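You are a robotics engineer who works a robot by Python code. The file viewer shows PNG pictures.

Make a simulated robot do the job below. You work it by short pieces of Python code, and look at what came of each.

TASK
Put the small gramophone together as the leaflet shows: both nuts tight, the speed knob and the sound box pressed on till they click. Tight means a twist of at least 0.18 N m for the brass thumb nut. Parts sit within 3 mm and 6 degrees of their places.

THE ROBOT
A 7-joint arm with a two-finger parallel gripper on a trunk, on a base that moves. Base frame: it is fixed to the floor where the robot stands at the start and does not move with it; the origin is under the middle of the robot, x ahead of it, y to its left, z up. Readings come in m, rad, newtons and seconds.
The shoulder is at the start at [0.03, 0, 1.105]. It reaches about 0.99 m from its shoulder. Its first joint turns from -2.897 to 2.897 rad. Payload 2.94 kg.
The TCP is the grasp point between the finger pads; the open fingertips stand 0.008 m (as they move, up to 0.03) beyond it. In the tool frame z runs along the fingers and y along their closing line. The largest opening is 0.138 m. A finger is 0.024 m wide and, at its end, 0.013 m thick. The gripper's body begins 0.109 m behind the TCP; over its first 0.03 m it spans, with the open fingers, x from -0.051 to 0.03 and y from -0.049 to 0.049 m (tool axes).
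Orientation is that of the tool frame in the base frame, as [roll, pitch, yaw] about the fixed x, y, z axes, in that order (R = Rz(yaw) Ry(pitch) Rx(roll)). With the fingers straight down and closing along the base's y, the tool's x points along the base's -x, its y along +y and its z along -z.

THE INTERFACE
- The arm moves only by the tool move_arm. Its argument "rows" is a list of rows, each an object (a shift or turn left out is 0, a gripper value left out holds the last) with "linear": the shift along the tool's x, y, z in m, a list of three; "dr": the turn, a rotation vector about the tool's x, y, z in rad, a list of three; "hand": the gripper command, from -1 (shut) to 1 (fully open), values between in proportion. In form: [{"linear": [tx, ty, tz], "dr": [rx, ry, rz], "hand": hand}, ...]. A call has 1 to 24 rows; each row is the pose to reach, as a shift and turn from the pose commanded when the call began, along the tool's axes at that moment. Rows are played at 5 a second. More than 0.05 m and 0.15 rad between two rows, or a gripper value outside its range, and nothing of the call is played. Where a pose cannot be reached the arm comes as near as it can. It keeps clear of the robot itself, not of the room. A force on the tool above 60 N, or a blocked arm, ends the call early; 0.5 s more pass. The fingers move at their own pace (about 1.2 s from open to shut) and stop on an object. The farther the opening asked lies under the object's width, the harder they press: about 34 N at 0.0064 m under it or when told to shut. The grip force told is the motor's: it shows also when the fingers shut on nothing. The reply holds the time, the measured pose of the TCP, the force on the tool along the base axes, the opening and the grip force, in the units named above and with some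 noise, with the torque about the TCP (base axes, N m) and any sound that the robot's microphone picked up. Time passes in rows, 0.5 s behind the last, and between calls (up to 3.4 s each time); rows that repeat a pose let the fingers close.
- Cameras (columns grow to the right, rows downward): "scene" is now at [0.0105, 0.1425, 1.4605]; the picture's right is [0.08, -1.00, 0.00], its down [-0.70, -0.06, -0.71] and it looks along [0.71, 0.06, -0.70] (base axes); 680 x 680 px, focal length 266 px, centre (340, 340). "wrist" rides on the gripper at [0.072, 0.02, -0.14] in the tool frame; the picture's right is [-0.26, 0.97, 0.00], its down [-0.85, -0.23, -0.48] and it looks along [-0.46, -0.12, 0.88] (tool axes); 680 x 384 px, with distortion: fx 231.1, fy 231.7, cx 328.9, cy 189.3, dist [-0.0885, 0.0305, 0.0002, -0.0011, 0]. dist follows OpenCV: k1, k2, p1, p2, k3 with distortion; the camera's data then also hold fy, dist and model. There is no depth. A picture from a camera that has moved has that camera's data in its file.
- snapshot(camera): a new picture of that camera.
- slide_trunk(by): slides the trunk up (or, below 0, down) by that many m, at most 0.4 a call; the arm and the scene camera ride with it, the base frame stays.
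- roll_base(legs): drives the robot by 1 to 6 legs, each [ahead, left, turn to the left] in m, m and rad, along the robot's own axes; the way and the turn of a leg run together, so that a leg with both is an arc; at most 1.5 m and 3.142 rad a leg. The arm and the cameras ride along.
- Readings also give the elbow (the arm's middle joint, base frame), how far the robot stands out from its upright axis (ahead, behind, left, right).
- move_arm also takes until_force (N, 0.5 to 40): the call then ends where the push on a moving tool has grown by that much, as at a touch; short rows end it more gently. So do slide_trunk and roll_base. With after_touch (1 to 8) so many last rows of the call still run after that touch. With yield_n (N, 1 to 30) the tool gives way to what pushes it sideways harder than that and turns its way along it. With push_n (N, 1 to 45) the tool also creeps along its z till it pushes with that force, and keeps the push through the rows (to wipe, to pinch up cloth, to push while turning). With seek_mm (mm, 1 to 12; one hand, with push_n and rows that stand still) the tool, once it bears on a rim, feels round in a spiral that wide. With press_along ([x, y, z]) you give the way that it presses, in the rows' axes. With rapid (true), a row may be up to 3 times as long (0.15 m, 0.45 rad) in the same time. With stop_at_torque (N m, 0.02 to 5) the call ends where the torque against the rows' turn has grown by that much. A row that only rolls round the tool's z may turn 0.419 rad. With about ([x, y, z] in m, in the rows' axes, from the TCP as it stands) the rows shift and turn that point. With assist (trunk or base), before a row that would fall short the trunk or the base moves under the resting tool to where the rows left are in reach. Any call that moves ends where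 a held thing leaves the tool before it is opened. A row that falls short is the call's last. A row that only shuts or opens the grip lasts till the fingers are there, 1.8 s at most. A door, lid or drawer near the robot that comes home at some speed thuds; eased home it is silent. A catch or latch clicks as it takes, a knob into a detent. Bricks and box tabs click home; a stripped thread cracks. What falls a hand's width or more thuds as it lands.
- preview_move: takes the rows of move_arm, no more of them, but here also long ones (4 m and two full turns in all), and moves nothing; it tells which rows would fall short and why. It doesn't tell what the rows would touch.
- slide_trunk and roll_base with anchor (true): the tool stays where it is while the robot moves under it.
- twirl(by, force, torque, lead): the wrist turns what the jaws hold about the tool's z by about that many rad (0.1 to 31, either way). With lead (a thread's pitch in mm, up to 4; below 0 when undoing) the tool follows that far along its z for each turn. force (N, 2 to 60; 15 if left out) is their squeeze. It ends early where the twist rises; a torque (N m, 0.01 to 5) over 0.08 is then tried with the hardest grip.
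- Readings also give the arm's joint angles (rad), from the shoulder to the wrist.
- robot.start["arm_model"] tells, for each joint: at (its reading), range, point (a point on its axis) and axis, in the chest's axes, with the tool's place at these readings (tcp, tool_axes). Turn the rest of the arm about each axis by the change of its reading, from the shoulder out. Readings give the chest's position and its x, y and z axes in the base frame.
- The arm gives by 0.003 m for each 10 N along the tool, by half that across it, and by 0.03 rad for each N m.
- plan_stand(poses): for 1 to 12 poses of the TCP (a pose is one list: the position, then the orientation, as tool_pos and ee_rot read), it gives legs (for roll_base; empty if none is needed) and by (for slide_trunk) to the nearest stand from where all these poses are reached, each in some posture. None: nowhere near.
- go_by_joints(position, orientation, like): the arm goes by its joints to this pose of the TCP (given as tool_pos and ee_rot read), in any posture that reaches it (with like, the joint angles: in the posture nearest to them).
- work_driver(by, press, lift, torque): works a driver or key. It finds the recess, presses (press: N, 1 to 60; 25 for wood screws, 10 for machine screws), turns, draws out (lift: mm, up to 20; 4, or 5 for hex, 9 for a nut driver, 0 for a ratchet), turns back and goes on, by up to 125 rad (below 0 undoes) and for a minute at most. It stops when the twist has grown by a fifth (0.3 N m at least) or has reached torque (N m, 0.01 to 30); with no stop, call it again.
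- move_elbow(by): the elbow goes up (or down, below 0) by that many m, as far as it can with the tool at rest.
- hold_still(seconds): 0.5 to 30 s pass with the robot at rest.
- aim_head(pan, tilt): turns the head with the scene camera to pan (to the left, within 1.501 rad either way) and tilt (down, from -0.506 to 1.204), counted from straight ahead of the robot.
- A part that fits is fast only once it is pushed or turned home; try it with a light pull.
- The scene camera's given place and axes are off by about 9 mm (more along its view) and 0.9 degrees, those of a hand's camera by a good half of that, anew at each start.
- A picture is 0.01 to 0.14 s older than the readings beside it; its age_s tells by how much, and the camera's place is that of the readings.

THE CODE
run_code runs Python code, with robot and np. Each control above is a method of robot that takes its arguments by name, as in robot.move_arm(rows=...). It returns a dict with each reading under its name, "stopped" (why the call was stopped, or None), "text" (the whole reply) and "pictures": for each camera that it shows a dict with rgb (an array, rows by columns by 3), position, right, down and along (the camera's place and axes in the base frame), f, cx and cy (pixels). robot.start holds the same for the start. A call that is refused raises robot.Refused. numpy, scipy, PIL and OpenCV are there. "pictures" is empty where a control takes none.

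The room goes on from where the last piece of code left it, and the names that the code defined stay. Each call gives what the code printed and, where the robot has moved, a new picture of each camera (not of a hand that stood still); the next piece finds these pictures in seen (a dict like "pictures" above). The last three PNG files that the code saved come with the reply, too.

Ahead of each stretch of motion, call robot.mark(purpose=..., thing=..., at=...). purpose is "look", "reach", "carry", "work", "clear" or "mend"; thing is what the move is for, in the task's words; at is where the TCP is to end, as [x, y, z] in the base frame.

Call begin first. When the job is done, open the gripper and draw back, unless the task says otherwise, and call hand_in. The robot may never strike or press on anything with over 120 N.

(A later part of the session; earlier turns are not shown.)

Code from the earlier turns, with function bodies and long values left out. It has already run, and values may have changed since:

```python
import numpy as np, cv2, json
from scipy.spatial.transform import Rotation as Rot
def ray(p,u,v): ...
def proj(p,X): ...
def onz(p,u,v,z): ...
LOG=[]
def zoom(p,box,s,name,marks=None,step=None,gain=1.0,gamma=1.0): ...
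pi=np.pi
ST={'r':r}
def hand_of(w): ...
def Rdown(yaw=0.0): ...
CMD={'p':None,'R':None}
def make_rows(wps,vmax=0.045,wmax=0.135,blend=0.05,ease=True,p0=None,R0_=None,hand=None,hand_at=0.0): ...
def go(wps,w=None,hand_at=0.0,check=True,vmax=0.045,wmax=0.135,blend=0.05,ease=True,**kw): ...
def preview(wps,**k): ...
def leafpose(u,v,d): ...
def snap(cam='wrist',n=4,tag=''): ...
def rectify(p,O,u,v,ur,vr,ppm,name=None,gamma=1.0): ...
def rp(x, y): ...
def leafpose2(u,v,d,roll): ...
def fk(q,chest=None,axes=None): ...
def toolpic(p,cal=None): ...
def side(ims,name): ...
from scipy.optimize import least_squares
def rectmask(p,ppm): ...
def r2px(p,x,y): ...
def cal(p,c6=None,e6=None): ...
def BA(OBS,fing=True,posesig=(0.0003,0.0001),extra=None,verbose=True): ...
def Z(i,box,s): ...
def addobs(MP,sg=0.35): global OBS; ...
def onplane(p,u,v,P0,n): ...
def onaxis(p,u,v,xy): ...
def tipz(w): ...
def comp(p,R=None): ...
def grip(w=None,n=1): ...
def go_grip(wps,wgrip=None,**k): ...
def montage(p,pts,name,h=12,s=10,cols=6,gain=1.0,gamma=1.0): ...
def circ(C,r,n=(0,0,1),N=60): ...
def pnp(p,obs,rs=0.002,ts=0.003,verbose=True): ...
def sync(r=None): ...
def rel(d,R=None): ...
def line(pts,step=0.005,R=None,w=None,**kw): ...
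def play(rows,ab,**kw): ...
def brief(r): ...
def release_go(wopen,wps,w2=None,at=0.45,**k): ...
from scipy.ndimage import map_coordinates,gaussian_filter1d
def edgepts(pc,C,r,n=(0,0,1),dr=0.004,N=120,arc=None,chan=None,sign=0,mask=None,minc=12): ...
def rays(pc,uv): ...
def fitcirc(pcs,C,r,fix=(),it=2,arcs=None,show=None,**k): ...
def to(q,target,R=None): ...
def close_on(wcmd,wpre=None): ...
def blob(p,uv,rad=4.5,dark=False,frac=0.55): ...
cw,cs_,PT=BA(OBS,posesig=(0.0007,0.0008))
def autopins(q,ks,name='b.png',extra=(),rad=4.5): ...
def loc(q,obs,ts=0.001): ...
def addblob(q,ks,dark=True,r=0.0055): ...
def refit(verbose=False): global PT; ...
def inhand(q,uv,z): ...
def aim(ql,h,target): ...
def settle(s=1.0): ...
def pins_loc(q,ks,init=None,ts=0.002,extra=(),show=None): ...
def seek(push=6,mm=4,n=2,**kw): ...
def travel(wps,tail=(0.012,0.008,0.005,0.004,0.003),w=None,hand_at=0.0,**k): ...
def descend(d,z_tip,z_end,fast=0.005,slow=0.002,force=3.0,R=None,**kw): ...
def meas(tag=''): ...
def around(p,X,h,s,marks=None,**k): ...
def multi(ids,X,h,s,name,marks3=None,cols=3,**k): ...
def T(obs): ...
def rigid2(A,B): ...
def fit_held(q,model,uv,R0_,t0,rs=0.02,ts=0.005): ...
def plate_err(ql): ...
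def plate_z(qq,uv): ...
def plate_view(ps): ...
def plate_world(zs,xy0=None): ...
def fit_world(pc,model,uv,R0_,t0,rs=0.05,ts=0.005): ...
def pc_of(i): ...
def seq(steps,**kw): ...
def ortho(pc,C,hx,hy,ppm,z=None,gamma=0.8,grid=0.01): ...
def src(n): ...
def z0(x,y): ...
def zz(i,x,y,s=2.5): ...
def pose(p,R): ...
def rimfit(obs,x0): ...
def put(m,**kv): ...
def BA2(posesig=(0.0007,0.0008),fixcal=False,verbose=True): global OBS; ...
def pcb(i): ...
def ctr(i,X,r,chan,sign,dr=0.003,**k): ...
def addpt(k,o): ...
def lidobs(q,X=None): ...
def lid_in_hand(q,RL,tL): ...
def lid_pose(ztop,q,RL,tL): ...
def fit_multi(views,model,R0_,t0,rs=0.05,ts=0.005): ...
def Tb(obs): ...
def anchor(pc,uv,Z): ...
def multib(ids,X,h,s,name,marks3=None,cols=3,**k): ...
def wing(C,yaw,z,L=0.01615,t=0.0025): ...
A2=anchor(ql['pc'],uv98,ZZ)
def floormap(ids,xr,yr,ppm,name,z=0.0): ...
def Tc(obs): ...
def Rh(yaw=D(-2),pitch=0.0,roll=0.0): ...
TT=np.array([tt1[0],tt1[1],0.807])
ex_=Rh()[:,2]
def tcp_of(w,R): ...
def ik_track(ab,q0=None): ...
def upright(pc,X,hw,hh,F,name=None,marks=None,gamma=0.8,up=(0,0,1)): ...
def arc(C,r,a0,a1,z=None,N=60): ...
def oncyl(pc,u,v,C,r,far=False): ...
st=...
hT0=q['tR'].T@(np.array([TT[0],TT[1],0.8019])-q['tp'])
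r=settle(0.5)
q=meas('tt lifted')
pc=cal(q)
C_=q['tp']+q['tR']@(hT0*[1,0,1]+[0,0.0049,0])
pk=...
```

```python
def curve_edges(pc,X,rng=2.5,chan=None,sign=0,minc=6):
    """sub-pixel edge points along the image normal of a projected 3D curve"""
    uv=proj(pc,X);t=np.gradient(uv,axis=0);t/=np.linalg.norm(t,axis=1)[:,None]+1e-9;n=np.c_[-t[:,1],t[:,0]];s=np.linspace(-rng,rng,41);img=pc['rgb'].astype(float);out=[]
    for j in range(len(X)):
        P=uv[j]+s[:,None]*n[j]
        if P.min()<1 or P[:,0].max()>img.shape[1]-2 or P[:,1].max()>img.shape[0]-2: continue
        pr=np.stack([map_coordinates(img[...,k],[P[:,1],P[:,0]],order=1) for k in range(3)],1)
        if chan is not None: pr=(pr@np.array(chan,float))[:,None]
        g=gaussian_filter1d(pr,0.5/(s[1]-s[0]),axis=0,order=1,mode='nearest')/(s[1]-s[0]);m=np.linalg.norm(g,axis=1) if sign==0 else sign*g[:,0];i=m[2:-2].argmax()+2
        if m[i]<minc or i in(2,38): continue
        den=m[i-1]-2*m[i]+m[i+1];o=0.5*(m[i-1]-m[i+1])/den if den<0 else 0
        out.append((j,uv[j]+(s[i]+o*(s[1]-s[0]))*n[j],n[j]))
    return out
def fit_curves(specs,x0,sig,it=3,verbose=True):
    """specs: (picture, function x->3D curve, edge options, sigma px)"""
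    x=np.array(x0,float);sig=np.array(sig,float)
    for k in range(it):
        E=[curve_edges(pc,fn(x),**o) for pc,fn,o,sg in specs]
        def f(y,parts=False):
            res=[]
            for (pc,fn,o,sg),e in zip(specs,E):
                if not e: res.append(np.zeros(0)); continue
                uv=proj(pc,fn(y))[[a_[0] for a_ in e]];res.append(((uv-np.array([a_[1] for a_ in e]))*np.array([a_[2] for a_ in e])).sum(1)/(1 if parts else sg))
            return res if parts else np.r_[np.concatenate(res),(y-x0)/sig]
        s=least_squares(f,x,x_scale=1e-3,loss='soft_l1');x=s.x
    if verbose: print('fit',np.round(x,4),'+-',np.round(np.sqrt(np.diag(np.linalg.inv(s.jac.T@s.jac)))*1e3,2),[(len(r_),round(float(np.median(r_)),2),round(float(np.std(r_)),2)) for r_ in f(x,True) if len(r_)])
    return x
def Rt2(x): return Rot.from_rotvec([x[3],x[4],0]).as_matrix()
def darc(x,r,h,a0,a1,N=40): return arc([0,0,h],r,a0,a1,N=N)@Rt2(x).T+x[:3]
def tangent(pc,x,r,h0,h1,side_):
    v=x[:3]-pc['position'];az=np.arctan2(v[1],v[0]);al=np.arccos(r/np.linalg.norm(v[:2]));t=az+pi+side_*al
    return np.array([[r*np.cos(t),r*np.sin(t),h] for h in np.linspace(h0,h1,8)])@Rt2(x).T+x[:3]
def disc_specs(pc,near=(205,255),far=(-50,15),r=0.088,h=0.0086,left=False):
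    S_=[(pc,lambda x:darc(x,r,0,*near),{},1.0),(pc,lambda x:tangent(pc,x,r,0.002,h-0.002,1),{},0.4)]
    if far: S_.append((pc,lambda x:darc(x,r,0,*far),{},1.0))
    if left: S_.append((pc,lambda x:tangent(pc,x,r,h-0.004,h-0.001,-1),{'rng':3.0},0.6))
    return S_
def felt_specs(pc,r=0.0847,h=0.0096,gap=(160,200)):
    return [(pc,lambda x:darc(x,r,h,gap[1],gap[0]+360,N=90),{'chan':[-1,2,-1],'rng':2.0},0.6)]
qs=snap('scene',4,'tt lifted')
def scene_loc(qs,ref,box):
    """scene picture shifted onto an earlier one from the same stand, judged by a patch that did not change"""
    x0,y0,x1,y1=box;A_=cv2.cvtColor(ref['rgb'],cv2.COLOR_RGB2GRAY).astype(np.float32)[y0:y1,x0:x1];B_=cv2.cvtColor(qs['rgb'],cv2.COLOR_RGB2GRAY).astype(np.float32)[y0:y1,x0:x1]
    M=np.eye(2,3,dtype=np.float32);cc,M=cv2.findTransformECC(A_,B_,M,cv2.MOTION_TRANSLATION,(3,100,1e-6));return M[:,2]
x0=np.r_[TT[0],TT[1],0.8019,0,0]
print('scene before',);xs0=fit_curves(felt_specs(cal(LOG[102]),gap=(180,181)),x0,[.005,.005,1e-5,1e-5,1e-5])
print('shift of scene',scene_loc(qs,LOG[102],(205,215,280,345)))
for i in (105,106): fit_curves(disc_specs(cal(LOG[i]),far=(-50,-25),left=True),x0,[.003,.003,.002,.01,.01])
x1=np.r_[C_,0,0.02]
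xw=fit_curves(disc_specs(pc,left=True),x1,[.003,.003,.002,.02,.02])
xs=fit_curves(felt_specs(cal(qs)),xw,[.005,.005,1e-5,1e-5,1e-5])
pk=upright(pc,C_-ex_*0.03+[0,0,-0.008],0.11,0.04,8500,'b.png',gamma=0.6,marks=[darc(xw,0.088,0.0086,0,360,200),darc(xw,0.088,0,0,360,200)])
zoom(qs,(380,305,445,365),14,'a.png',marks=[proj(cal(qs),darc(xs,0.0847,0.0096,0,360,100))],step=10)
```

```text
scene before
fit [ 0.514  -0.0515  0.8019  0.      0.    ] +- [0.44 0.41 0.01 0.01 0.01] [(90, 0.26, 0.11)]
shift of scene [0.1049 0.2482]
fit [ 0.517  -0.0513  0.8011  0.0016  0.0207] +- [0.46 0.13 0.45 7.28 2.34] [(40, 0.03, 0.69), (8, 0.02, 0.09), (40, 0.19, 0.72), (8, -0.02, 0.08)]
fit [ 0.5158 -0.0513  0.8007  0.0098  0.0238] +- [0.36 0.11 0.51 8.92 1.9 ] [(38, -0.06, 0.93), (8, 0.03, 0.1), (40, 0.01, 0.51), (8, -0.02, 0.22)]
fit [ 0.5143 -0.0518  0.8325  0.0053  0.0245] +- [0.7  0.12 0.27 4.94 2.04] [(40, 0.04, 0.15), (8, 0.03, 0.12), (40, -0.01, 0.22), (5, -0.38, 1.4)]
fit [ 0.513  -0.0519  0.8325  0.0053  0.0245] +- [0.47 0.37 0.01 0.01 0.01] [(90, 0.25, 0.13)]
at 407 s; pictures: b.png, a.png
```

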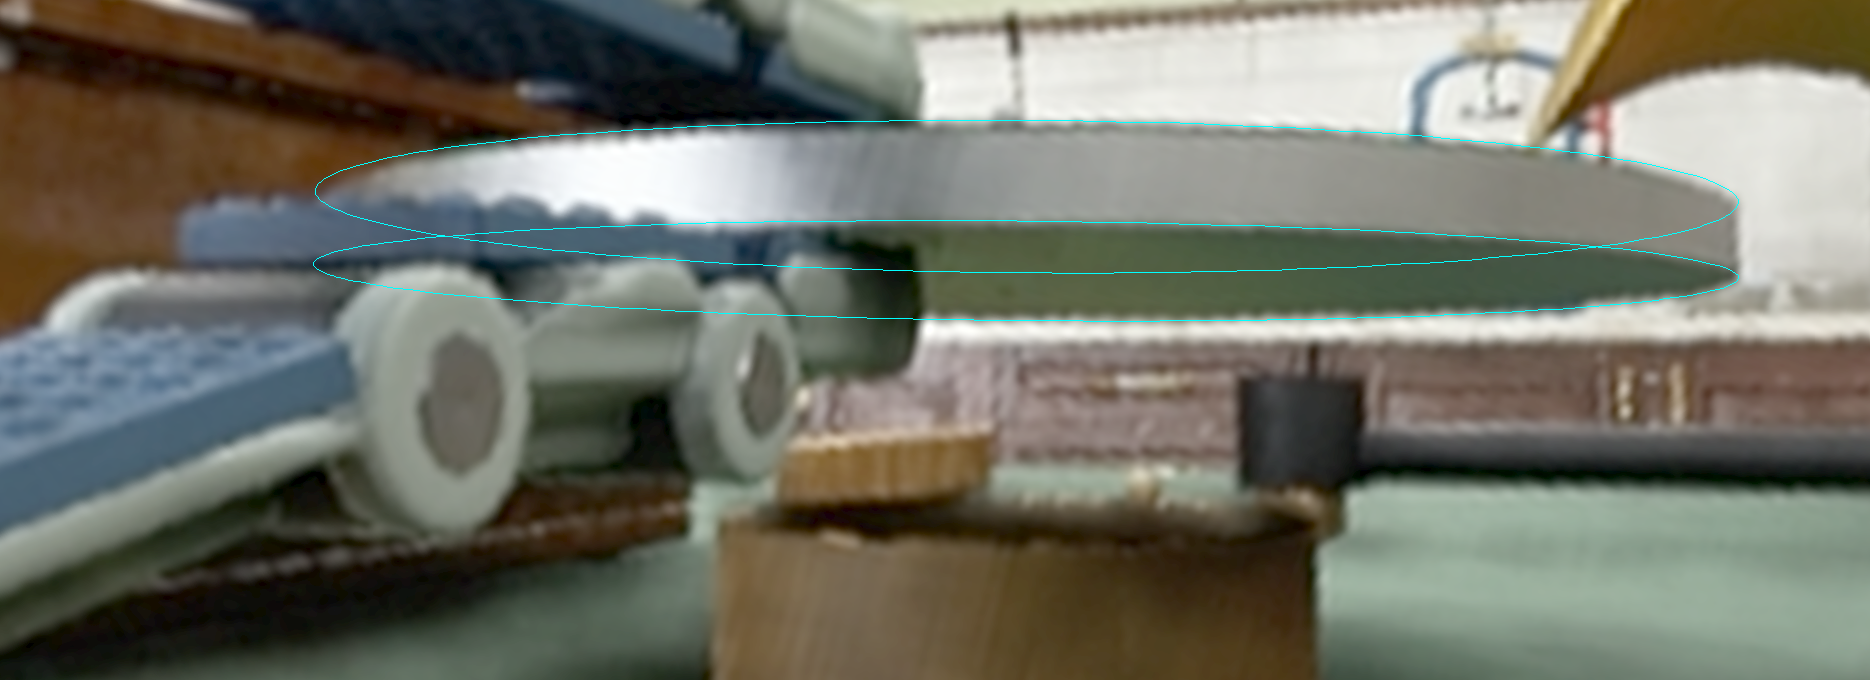

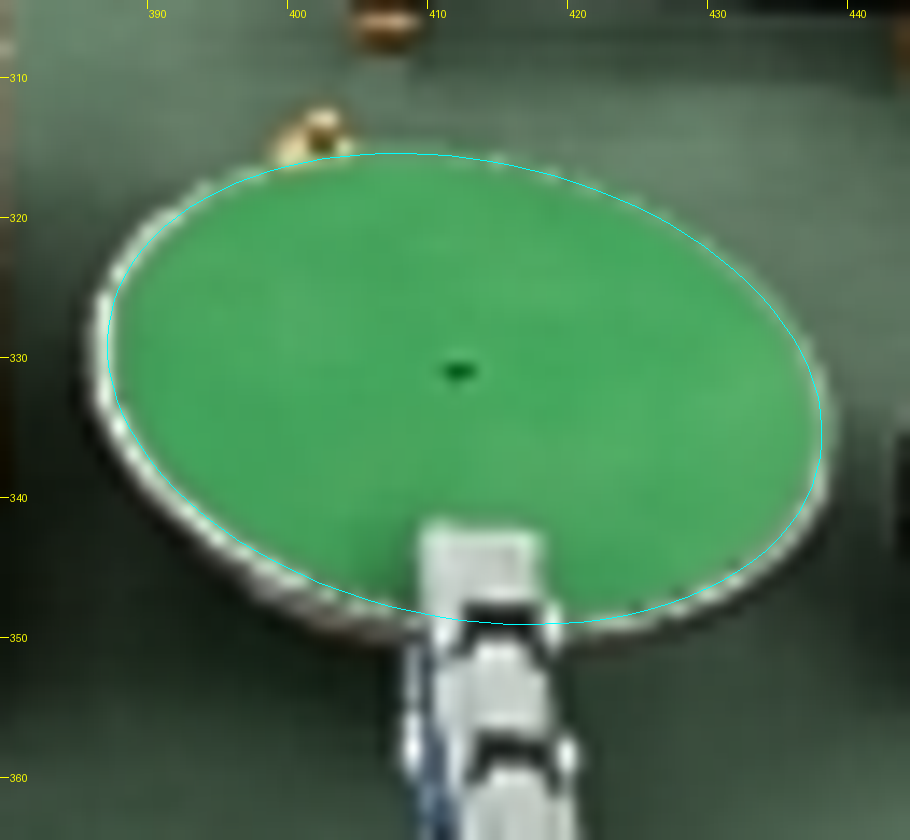

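```python
hT=q['tR'].T@(xw[:3]-q['tp']); RT=q['tR'].T@Rt2(xw); print(hT,Rot.from_matrix(Rh().T@Rt2([0,0,0,0,0])).as_rotvec())
nT=RT[:,2]
def level_R(n_tool,R):
    n=R@n_tool; ax=np.cross(n,[0,0,1]); return Rot.from_rotvec(ax/np.linalg.norm(ax)*np.arcsin(np.linalg.norm(ax))).as_matrix()@R
SP=PT['spt'].copy(); RP=level_R(nT,Rh()); print(RP)
hov=np.array([SP[0],SP[1],0.914])-RP@hT; print(hov)
p=CMD['p'].copy()
wps=[(p+[0,0.002,0.06],RP,0.02),(p+[0.003,0.015,0.112],RP,0.03),(np.array([hov[0]-0.002,hov[1]-0.03,0.951]),RP,0.03),(hov+[0,0,0.012],RP)]
rows,ab=make_rows(wps,vmax=0.035); rr=robot.preview_move(rows=rows); print(len(rows),rr['text'])
if 'every row' in rr['text']:
    r=travel(wps[:-1]+[(hov,RP)],tail=(0.005,0.004,0.003),vmax=0.035)
    q=meas('tt hover'); pc=cal(q); print(q['tR'])
    qs=snap('scene',4,'tt hover')
    xh=np.r_[q['tp']+q['tR']@hT,0,0]; n=q['tR']@nT; xh[3:]=[-n[1],n[0]]; print(xh)
    pk=upright(pc,np.array([SP[0],SP[1]-0.03,0.90]),0.15,0.045,6400,'b.png',gamma=0.7,marks=[darc(xh,0.088,0,0,360,200),darc(xh,0.0034,0,0,360,20),SP,A2['prongR'],A2['prongL'],A2['sock']])
    zoom(qs,(280,275,385,345),14,'a.png',step=10)
```

```text
[0.0006 0.0057 0.0913] [ 1.1925 -1.2349  1.2349]
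[[-0.0349  0.0169  0.9992]
 [-0.9994 -0.0056 -0.0349]
 [ 0.005  -0.9998  0.0171]]
[0.4559 0.2617 0.9181]
14 every row is in reach
tool_pos=[0.4537, 0.2611, 0.9193] | ee_rot=[-1.553, 0.001, -1.6] | ft_force=[-0.4, 0.2, -3.3] | torque=[0.01, 0.32, -0.03] | gripper_width=0.0092 | grip_force=33.5 | joint angles=[-0.007, 1.356, 0.819, 1.902, 0.182, -1.798, -2.346]
pic 110 at [0.4552 0.2613 0.9194] | minus old cmd: pic [-0.2 -0.5  2.1] read [-2.2 -0.6  1.2] fk [-0.7 -0.8  2.7] rot [3.  1.3 5.8] tilt [999.5 -29.1]
[[-0.0291  0.0156  0.9995]
 [-0.9996 -0.0025 -0.0291]
 [ 0.0021 -0.9999  0.0157]]
[0.5465 0.258  0.9152 0.003  0.0013]
at 412 s; pictures: scene, wrist, b.png, a.png
```

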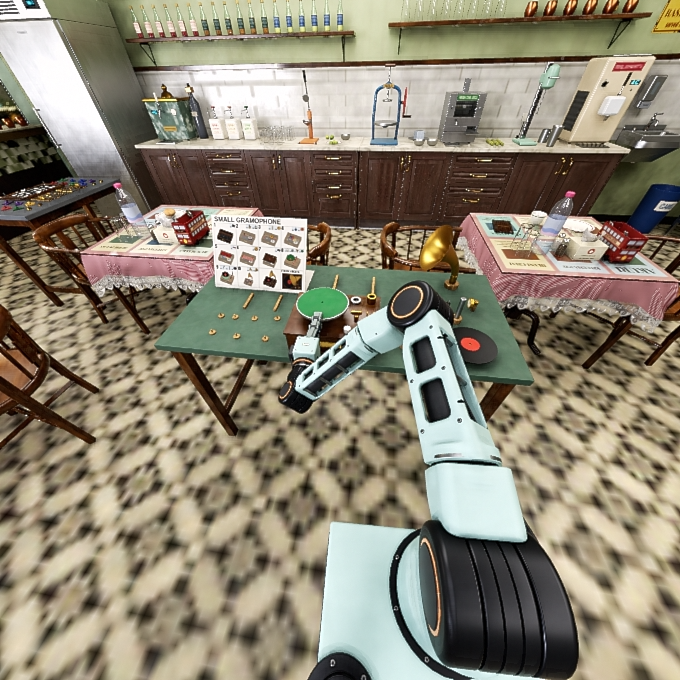

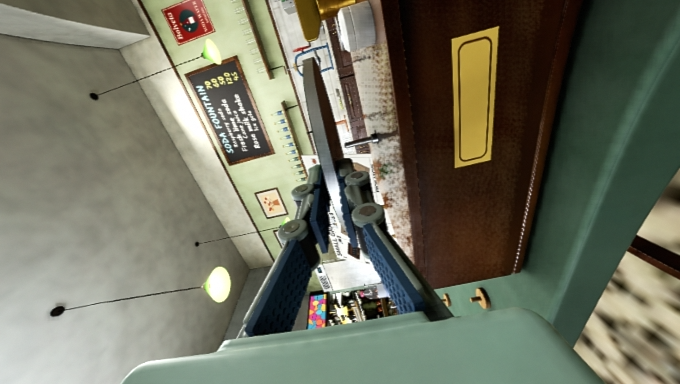

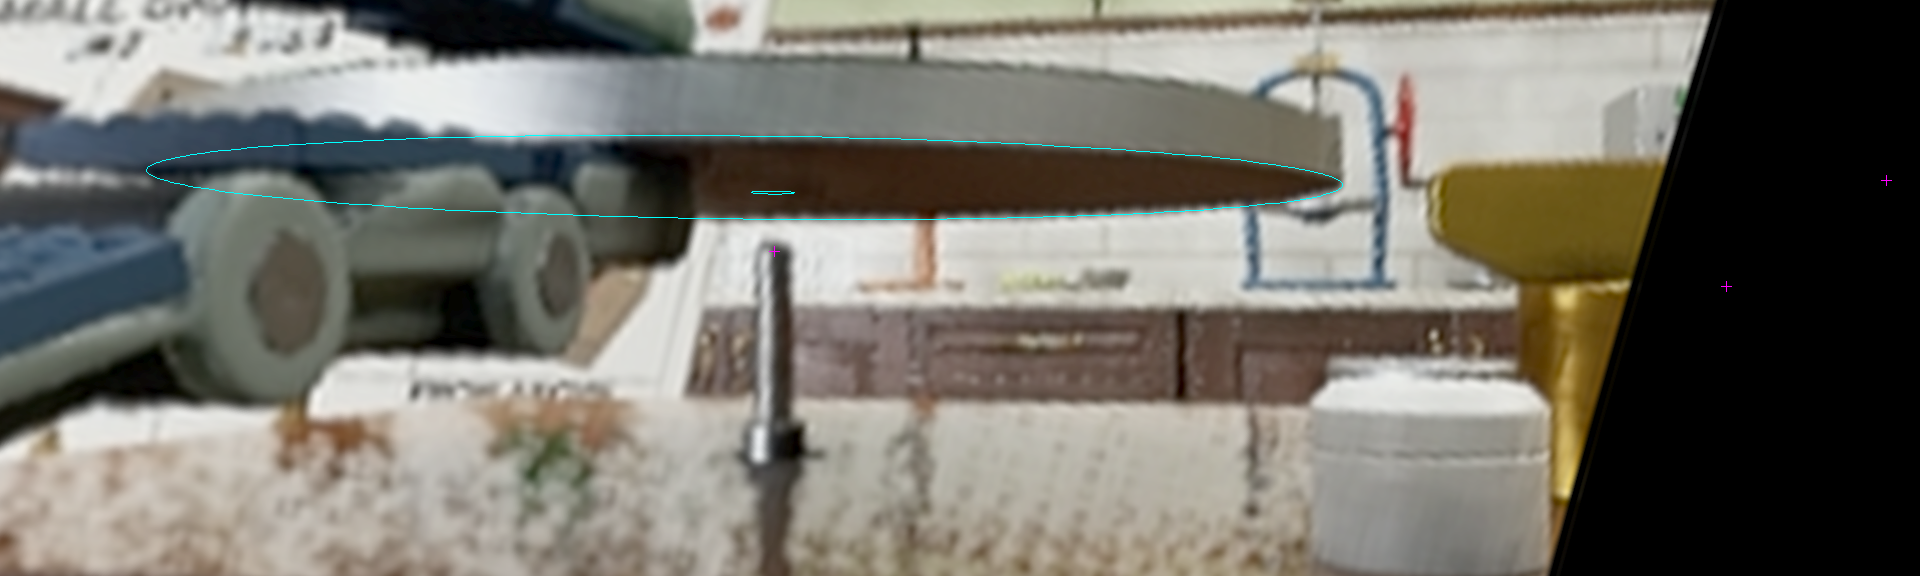

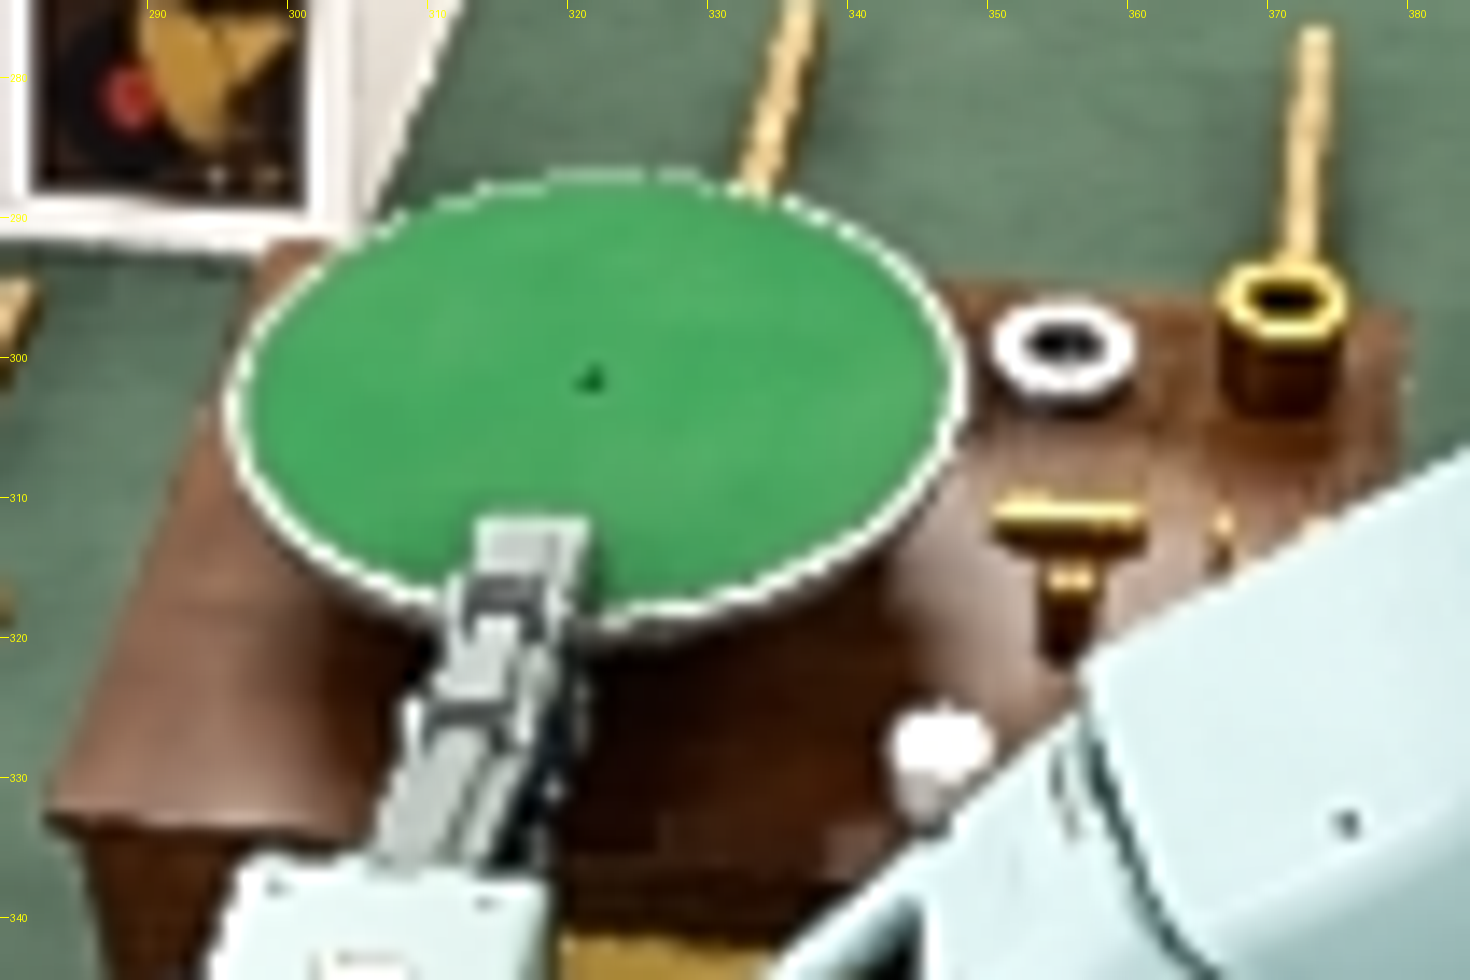

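```python
kn=fitcirc([pcb(i) for i in (94,98,99)]+[cal(LOG[i]) for i in (95,100,101)],[0.464,0.168,0.888],0.011,chan=[1,1,1],sign=-1,dr=0.003)
cf=fitcirc([pcb(i) for i in (98,99)]+[cal(LOG[i]) for i in (100,101)],[0.6218,0.1475,0.8862],0.0182,chan=[1,1,1],sign=-1,dr=0.003,fix=('r',))
sf=fitcirc([pcb(i) for i in (94,98,99)]+[cal(LOG[i]) for i in (95,100,101)],[0.6245,0.0922,0.9005],0.0102,chan=[1,1,0],sign=1,dr=0.003)
sc=cal(qs)
def ringc(pc,X,r,chan,sign):
    x=fit_curves([(pc,lambda x:darc(x,r,0,0,354,N=60),{'chan':chan,'rng':1.5},0.5)],np.r_[X,0,0],[.005,.005,1e-5,1e-5,1e-5],verbose=False);return x[:3]
o1=ringc(sc,cf[:3],0.0182,[1,1,1],0)-cf[:3]; o2=ringc(sc,sf[:3],0.0158,[1,1,0],0)-sf[:3]; print('scene offsets',o1,o2)
xw=fit_curves(disc_specs(pc),xh,[.001,.001,.002,.02,.02])
xs=fit_curves(felt_specs(sc),xw,[.005,.005,1e-5,1e-5,1e-5])
def vline(C,r,z0,z1,pc,side_):
    return tangent(pc,np.r_[C[0],C[1],0,0,0],r,z0,z1,side_)
xk=fit_curves([(pc,lambda x,s_=s_:vline(x,0.011,0.876,0.886,pc,s_),{},0.4) for s_ in (1,-1)],kn[:2],[.002,.002])
xp=fit_curves([(pc,lambda x,s_=s_:vline(x,0.003,0.896,0.903,pc,s_),{'rng':1.8},0.4) for s_ in (1,-1)],SP[:2],[.002,.002])
def bearing(X): v=np.array(X)[:2]-pc['position'][:2]; return np.arctan2(v[1],v[0])
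print('bearing err knob, spindle (mrad)',(bearing(xk)-bearing(kn))*1e3,(bearing(xp)-bearing(SP))*1e3,'disc',(bearing(xw)-bearing(xp))*1e3)
print('tip z',oncyl(pc,*pk(774,240)[1:],SP,0.001),'shoulder',oncyl(pc,*pk(774,424)[1:],SP,0.001),'lid',oncyl(pc,*pk(774,459)[1:],SP,0.001))
```

```text
circle [0.4645 0.1679 0.8887 0.011 ] n [120, 120, 120, 120, 120, 120] mad mm 0.17
circle [0.6226 0.148  0.8841 0.0182] n [120, 120, 120, 120] mad mm 0.2
circle [0.6247 0.0924 0.9006 0.0102] n [120, 120, 120, 120, 120, 120] mad mm 0.19
scene offsets [-0.0029  0.0001 -0.    ] [-0.0032  0.0001 -0.    ]
fit [0.5465 0.2581 0.9151 0.0023 0.0007] +- [1.   0.14 0.27 4.89 2.  ] [(40, 0.03, 0.34), (8, -0.01, 0.1), (40, 0.01, 0.12)]
fit [0.5449 0.257  0.9151 0.0023 0.0007] +- [0.59 0.43 0.01 0.01 0.01] [(90, 0.4, 0.13)]
fit [0.4609 0.1688] +- [1.26 0.2 ] [(5, 0.12, 0.82), (8, 0.21, 0.75)]
fit [0.5471 0.2582] +- [1.89 0.57] [(8, 0.02, 0.09), (8, 0.12, 0.64)]
bearing err knob, spindle (mrad) 2.9787846047674984 1.3491200838942063 disc 0.10087649537687815
tip z [0.5462 0.2577 0.9076] shoulder [0.5462 0.2577 0.8784] lid [0.5462 0.2577 0.8729]
at 412 s; pictures: none, as the robot has not moved
```

```python
zs=[-0.002,-0.004,-0.006,-0.007,-0.008,-0.009,-0.010,-0.011,-0.0125,-0.014,-0.016,-0.018,-0.0195]
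r=seq([([0.0004,0,z],[0,0,0],None) for z in zs],until_force=2.5)
q=meas('tt on spindle'); pc=cal(q); print(q['tR'])
xh=np.r_[q['tp']+q['tR']@hT,0,0]; n=q['tR']@nT; xh[3:]=[-n[1],n[0]]; print(xh)
pk=upright(pc,np.array([SP[0],SP[1]-0.03,0.89]),0.15,0.045,6400,'b.png',gamma=0.7,marks=[darc(xh,0.088,0,0,360,200),darc(xh,0.0034,0,0,360,20),SP])
qs=snap('scene',4,'tt on spindle'); zoom(qs,(280,275,385,345),14,'a.png',step=10)
```

```text
tool_pos=[0.4553, 0.2604, 0.8997] | ee_rot=[-1.553, 0.001, -1.6] | ft_force=[-0.3, 0.1, -4.1] | torque=[-0.03, 0.29, -0.02] | gripper_width=0.0092 | grip_force=33.9 | joint angles=[-0.026, 1.393, 0.787, 1.871, 0.166, -1.801, -2.321]
pic 112 at [0.4557 0.2606 0.9   ] | minus old cmd: pic [ 1.1 -1.5  0.1] read [-0.3 -0.9 -0.2] fk [-0.6 -0.7  0.4] rot [1.4 2.  3.5] tilt [999.5 -29.6]
[[-0.0296  0.0146  0.9995]
 [-0.9996 -0.0033 -0.0296]
 [ 0.0028 -0.9999  0.0146]]
[0.547  0.2573 0.8957 0.0023 0.0024]
at 415 s; pictures: scene, wrist, b.png, a.png
```

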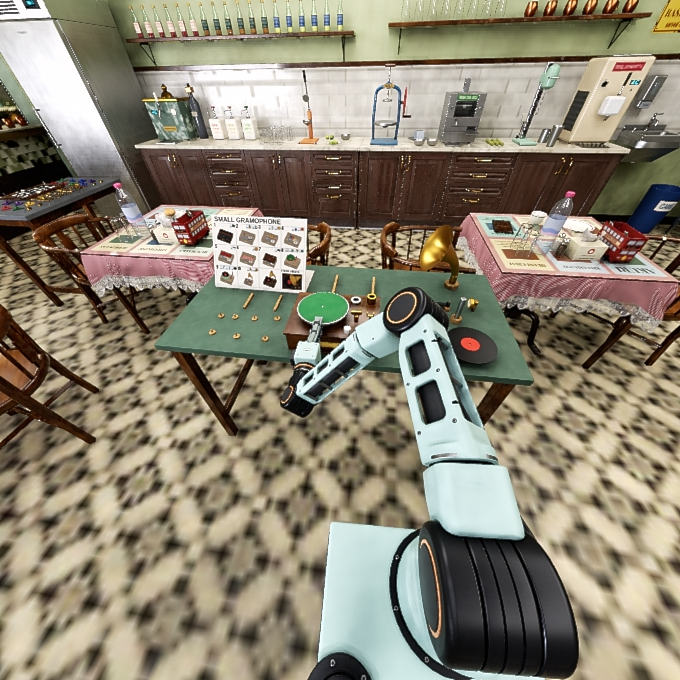

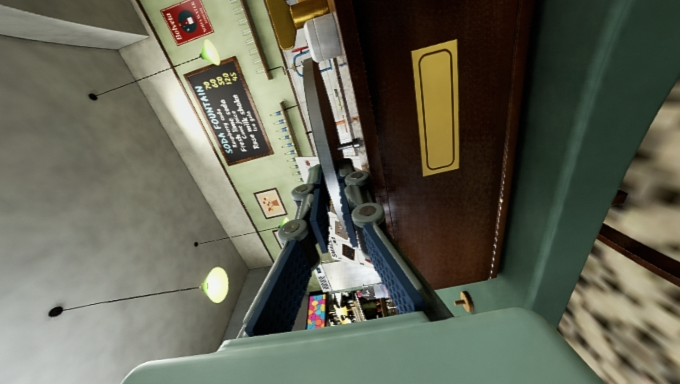

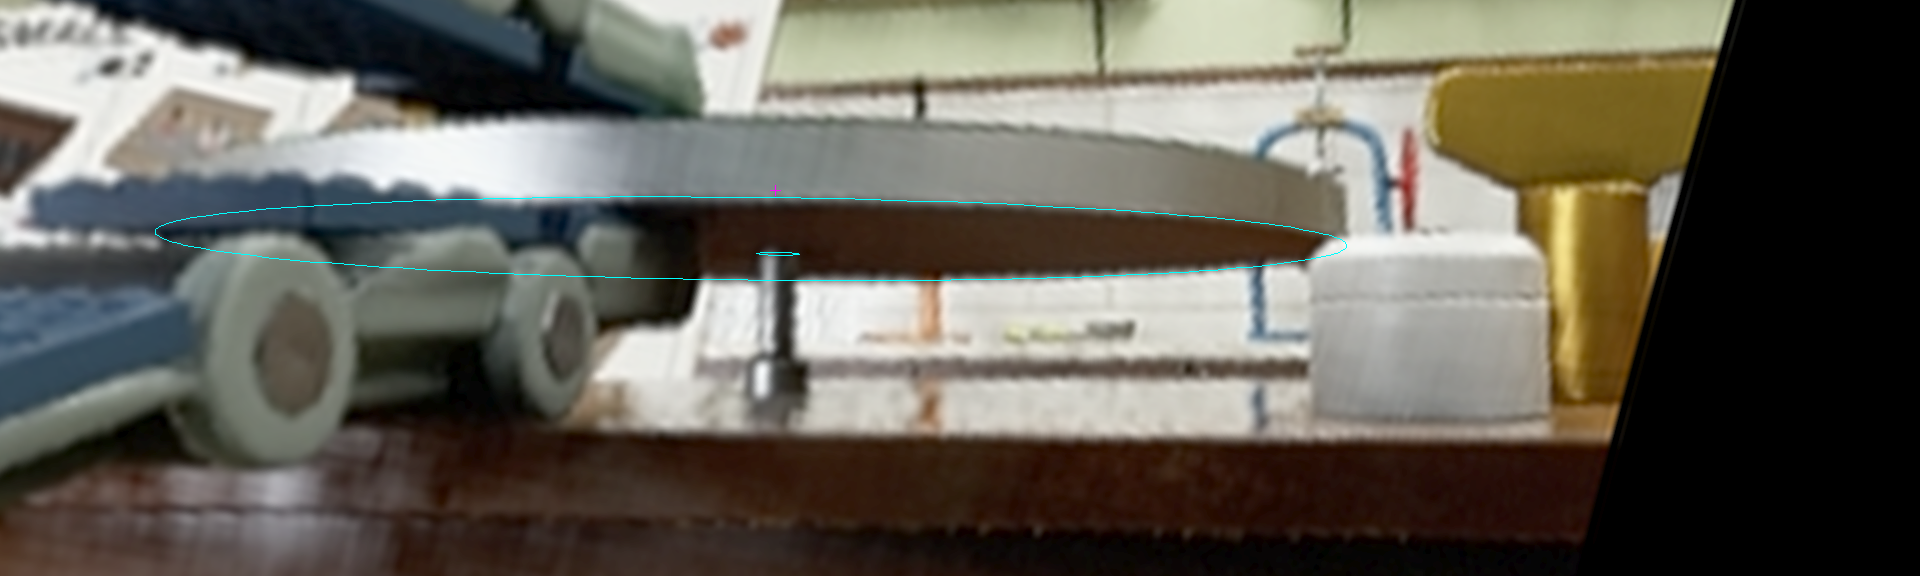

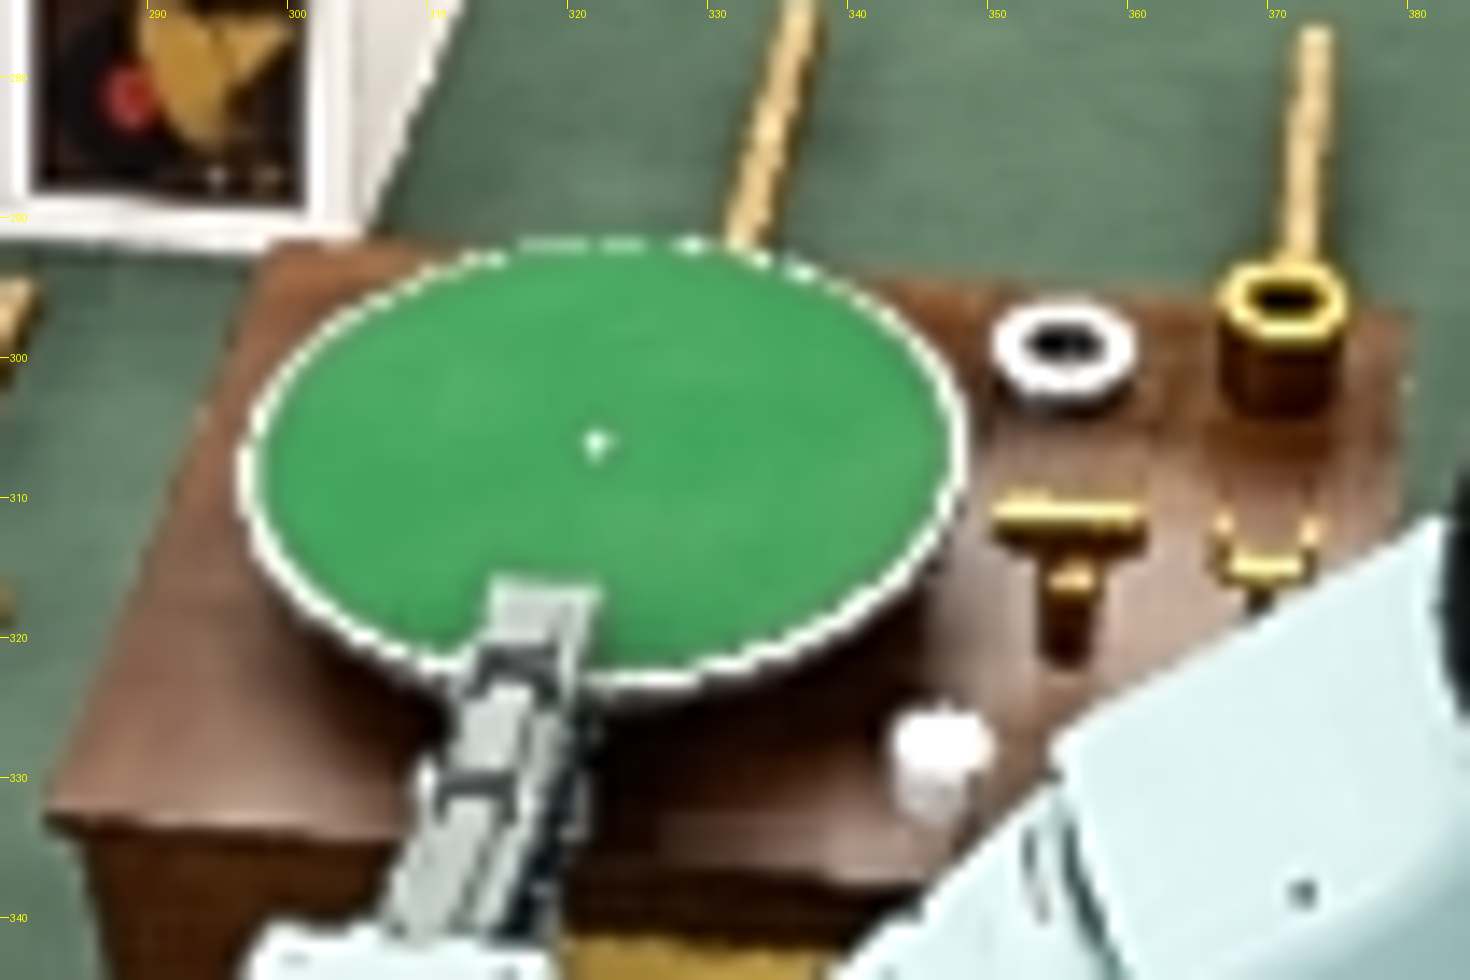

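```python
q=meas('tt-before-release'); print(q['id'],q['tp'],ST['r']['ft_force'],ST['r']['gripper_width'])
from PIL import Image
Image.fromarray(q['rgb']).resize((1360,768),Image.LANCZOS).save('a.png')
s_=snap('scene',4,'tt-before-release')
Image.fromarray(s_['rgb']).resize((1360,1360),Image.LANCZOS).save('b.png')
print(len(LOG))
```

```text
pic 114 at [0.4557 0.2604 0.9   ] | minus old cmd: pic [ 1.1 -0.8  0.1] read [-0.4 -0.2 -0.3] fk [-0.6 -0.   0.3] rot [1.  1.4 2.5] tilt [999.5 -29.6]
114 [0.4557 0.2604 0.9   ] [-0.3, 0.1, -4.1] 0.0092
116
at 415 s; pictures: a.png, b.png
```

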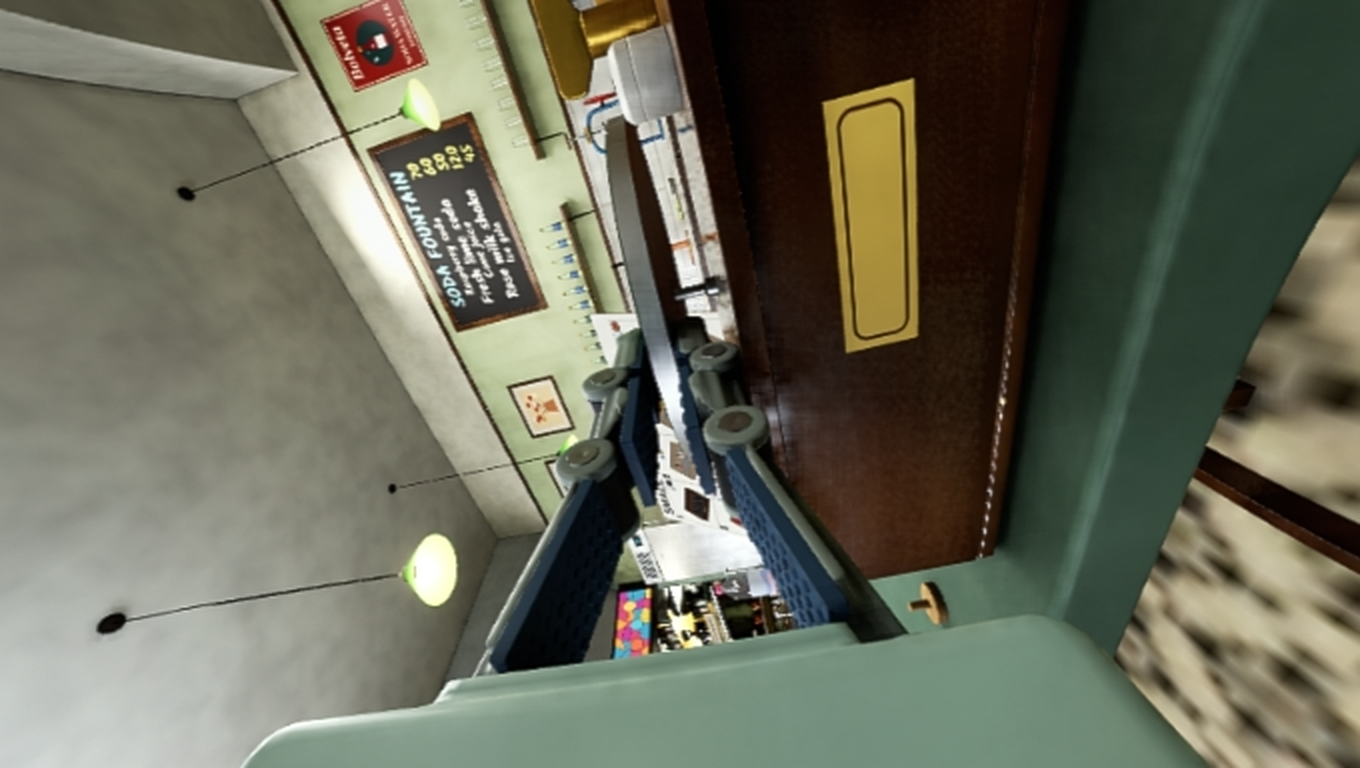

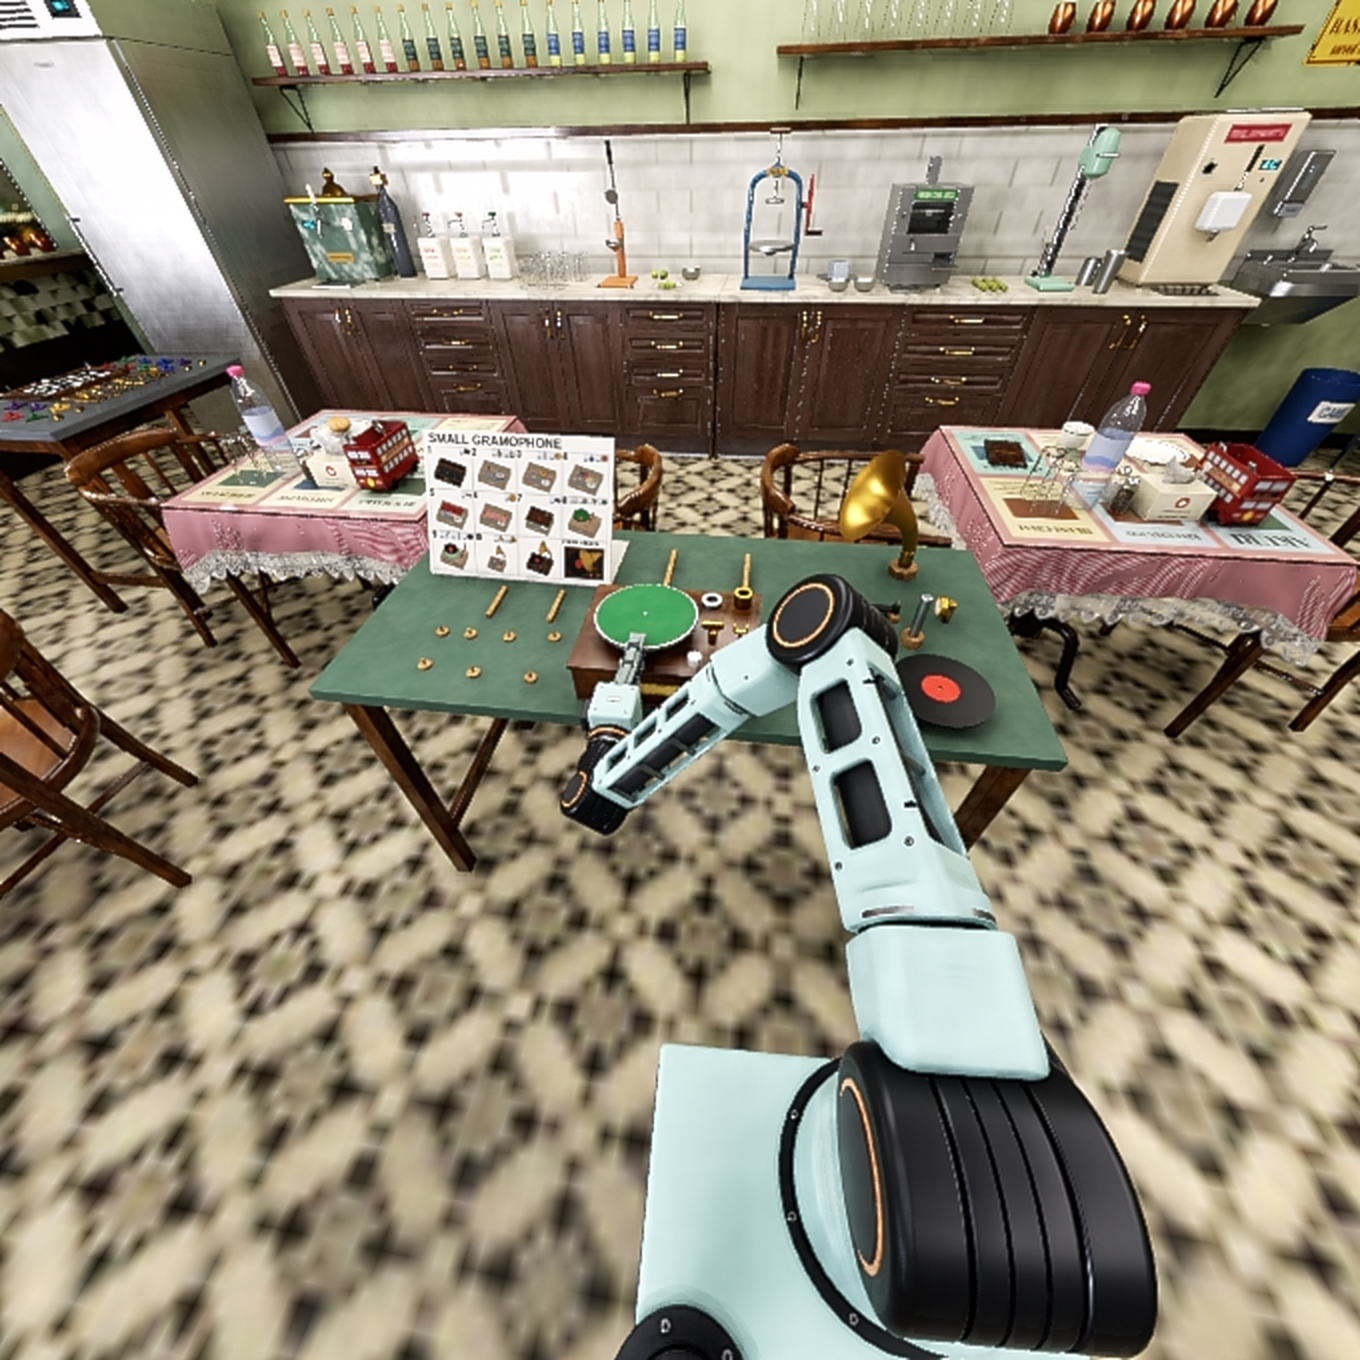

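```python
robot.mark(purpose="clear",thing="turntable",at=[0.406,0.262,0.8945])
up=np.array([0,0,1.]);z0=np.zeros(3)
st=[(up*0.002,z0,None),(up*0.0025,z0,0.0138)]
for d in (0.003,0.007,0.011,0.0145,0.0165): st.append((up*0.0025-ex_*d,z0,0.0138))
for dz in (0.0005,-0.0015,-0.0035,-0.005): st.append((up*dz-ex_*0.017,z0,0.0138))
for d in (0.019,0.022,0.025,0.028,0.032,0.040,0.050): st.append((up*-0.0055-ex_*d,z0,0.0138))
r=seq(st,until_force=9)
q=meas('tt-released');print(q['id'])
Image.fromarray(q['rgb']).resize((1360,768),Image.LANCZOS).save('a.png')
```

```text
tool_pos=[0.4044, 0.2632, 0.8944] | ee_rot=[-1.553, 0.001, -1.6] | ft_force=[-0.7, 0.6, -0.7] | torque=[0.01, 0.03, 0.02] | gripper_width=0.0139 | grip_force=0.0 | joint angles=[-0.054, 1.408, 0.803, 1.983, 0.185, -1.944, -2.313]
pic 116 at [0.4048 0.2628 0.8946] | minus old cmd: pic [-0.8  1.1 -0.1] read [-1.3  1.1 -0.1] fk [-2.2  1.1  0.5] rot [0.9 0.4 1.3] tilt [999.4 -30. ]
116
at 419 s; pictures: scene, wrist, a.png
```

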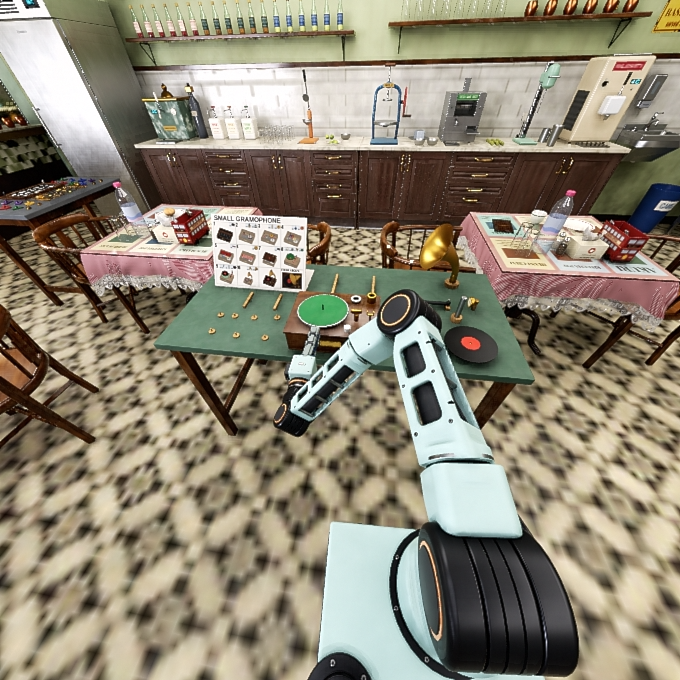

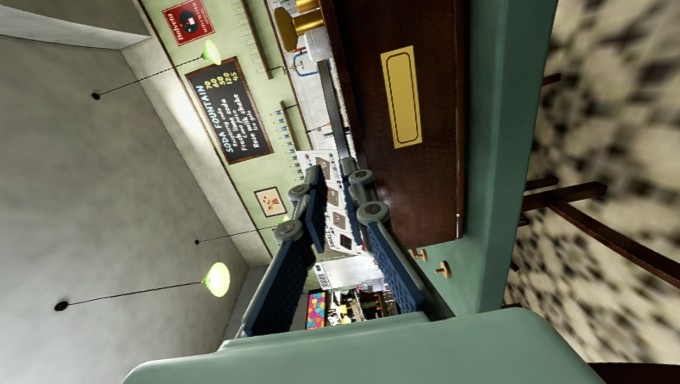

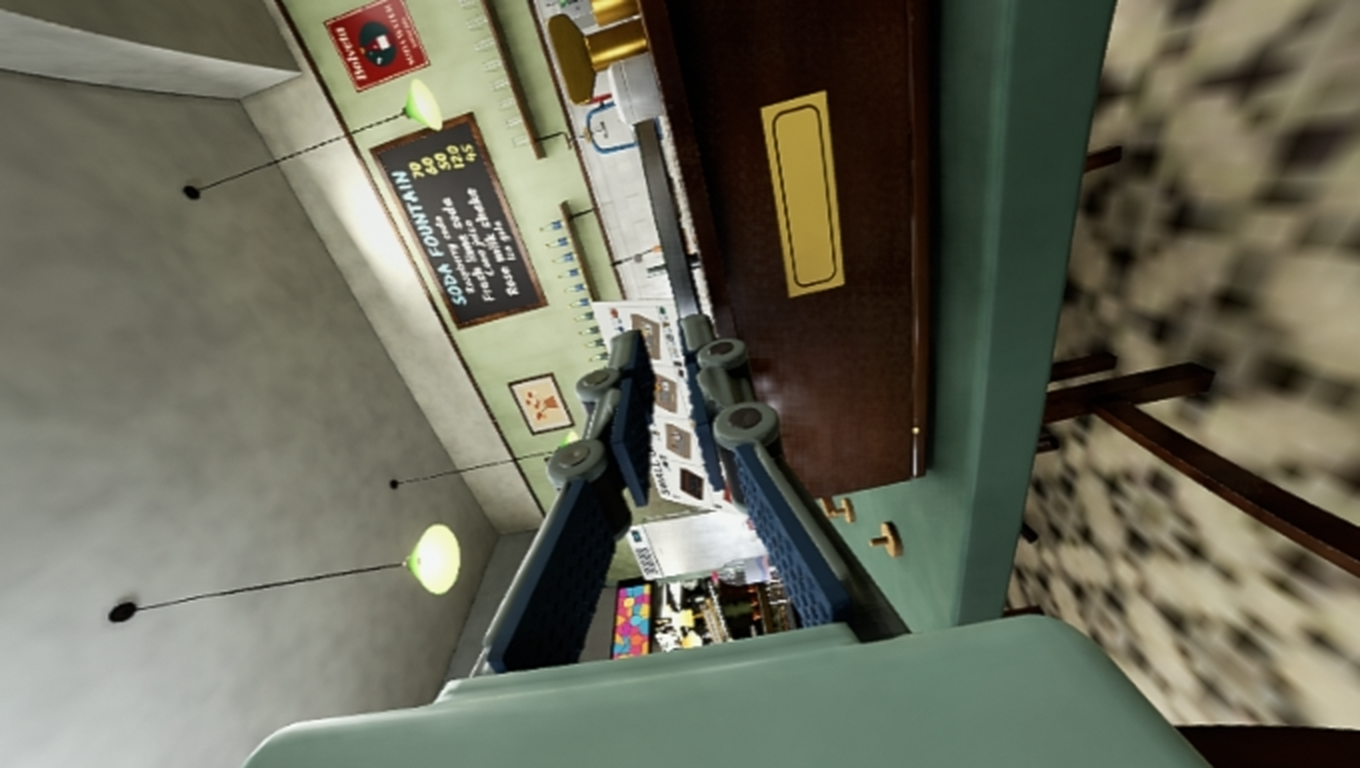

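```python
pc=cal(q)
SP=np.array([0.5472,0.2579])
marks=[np.r_[SP,z] for z in (0.8725,0.878,0.8875,0.907)]
pk=upright(pc,np.r_[SP,0.885],0.13,0.04,7000,'a.png',marks=None)
print(pc['position'])
```

```text
[0.2609 0.1895 0.8745]
at 419 s; pictures: a.png
```

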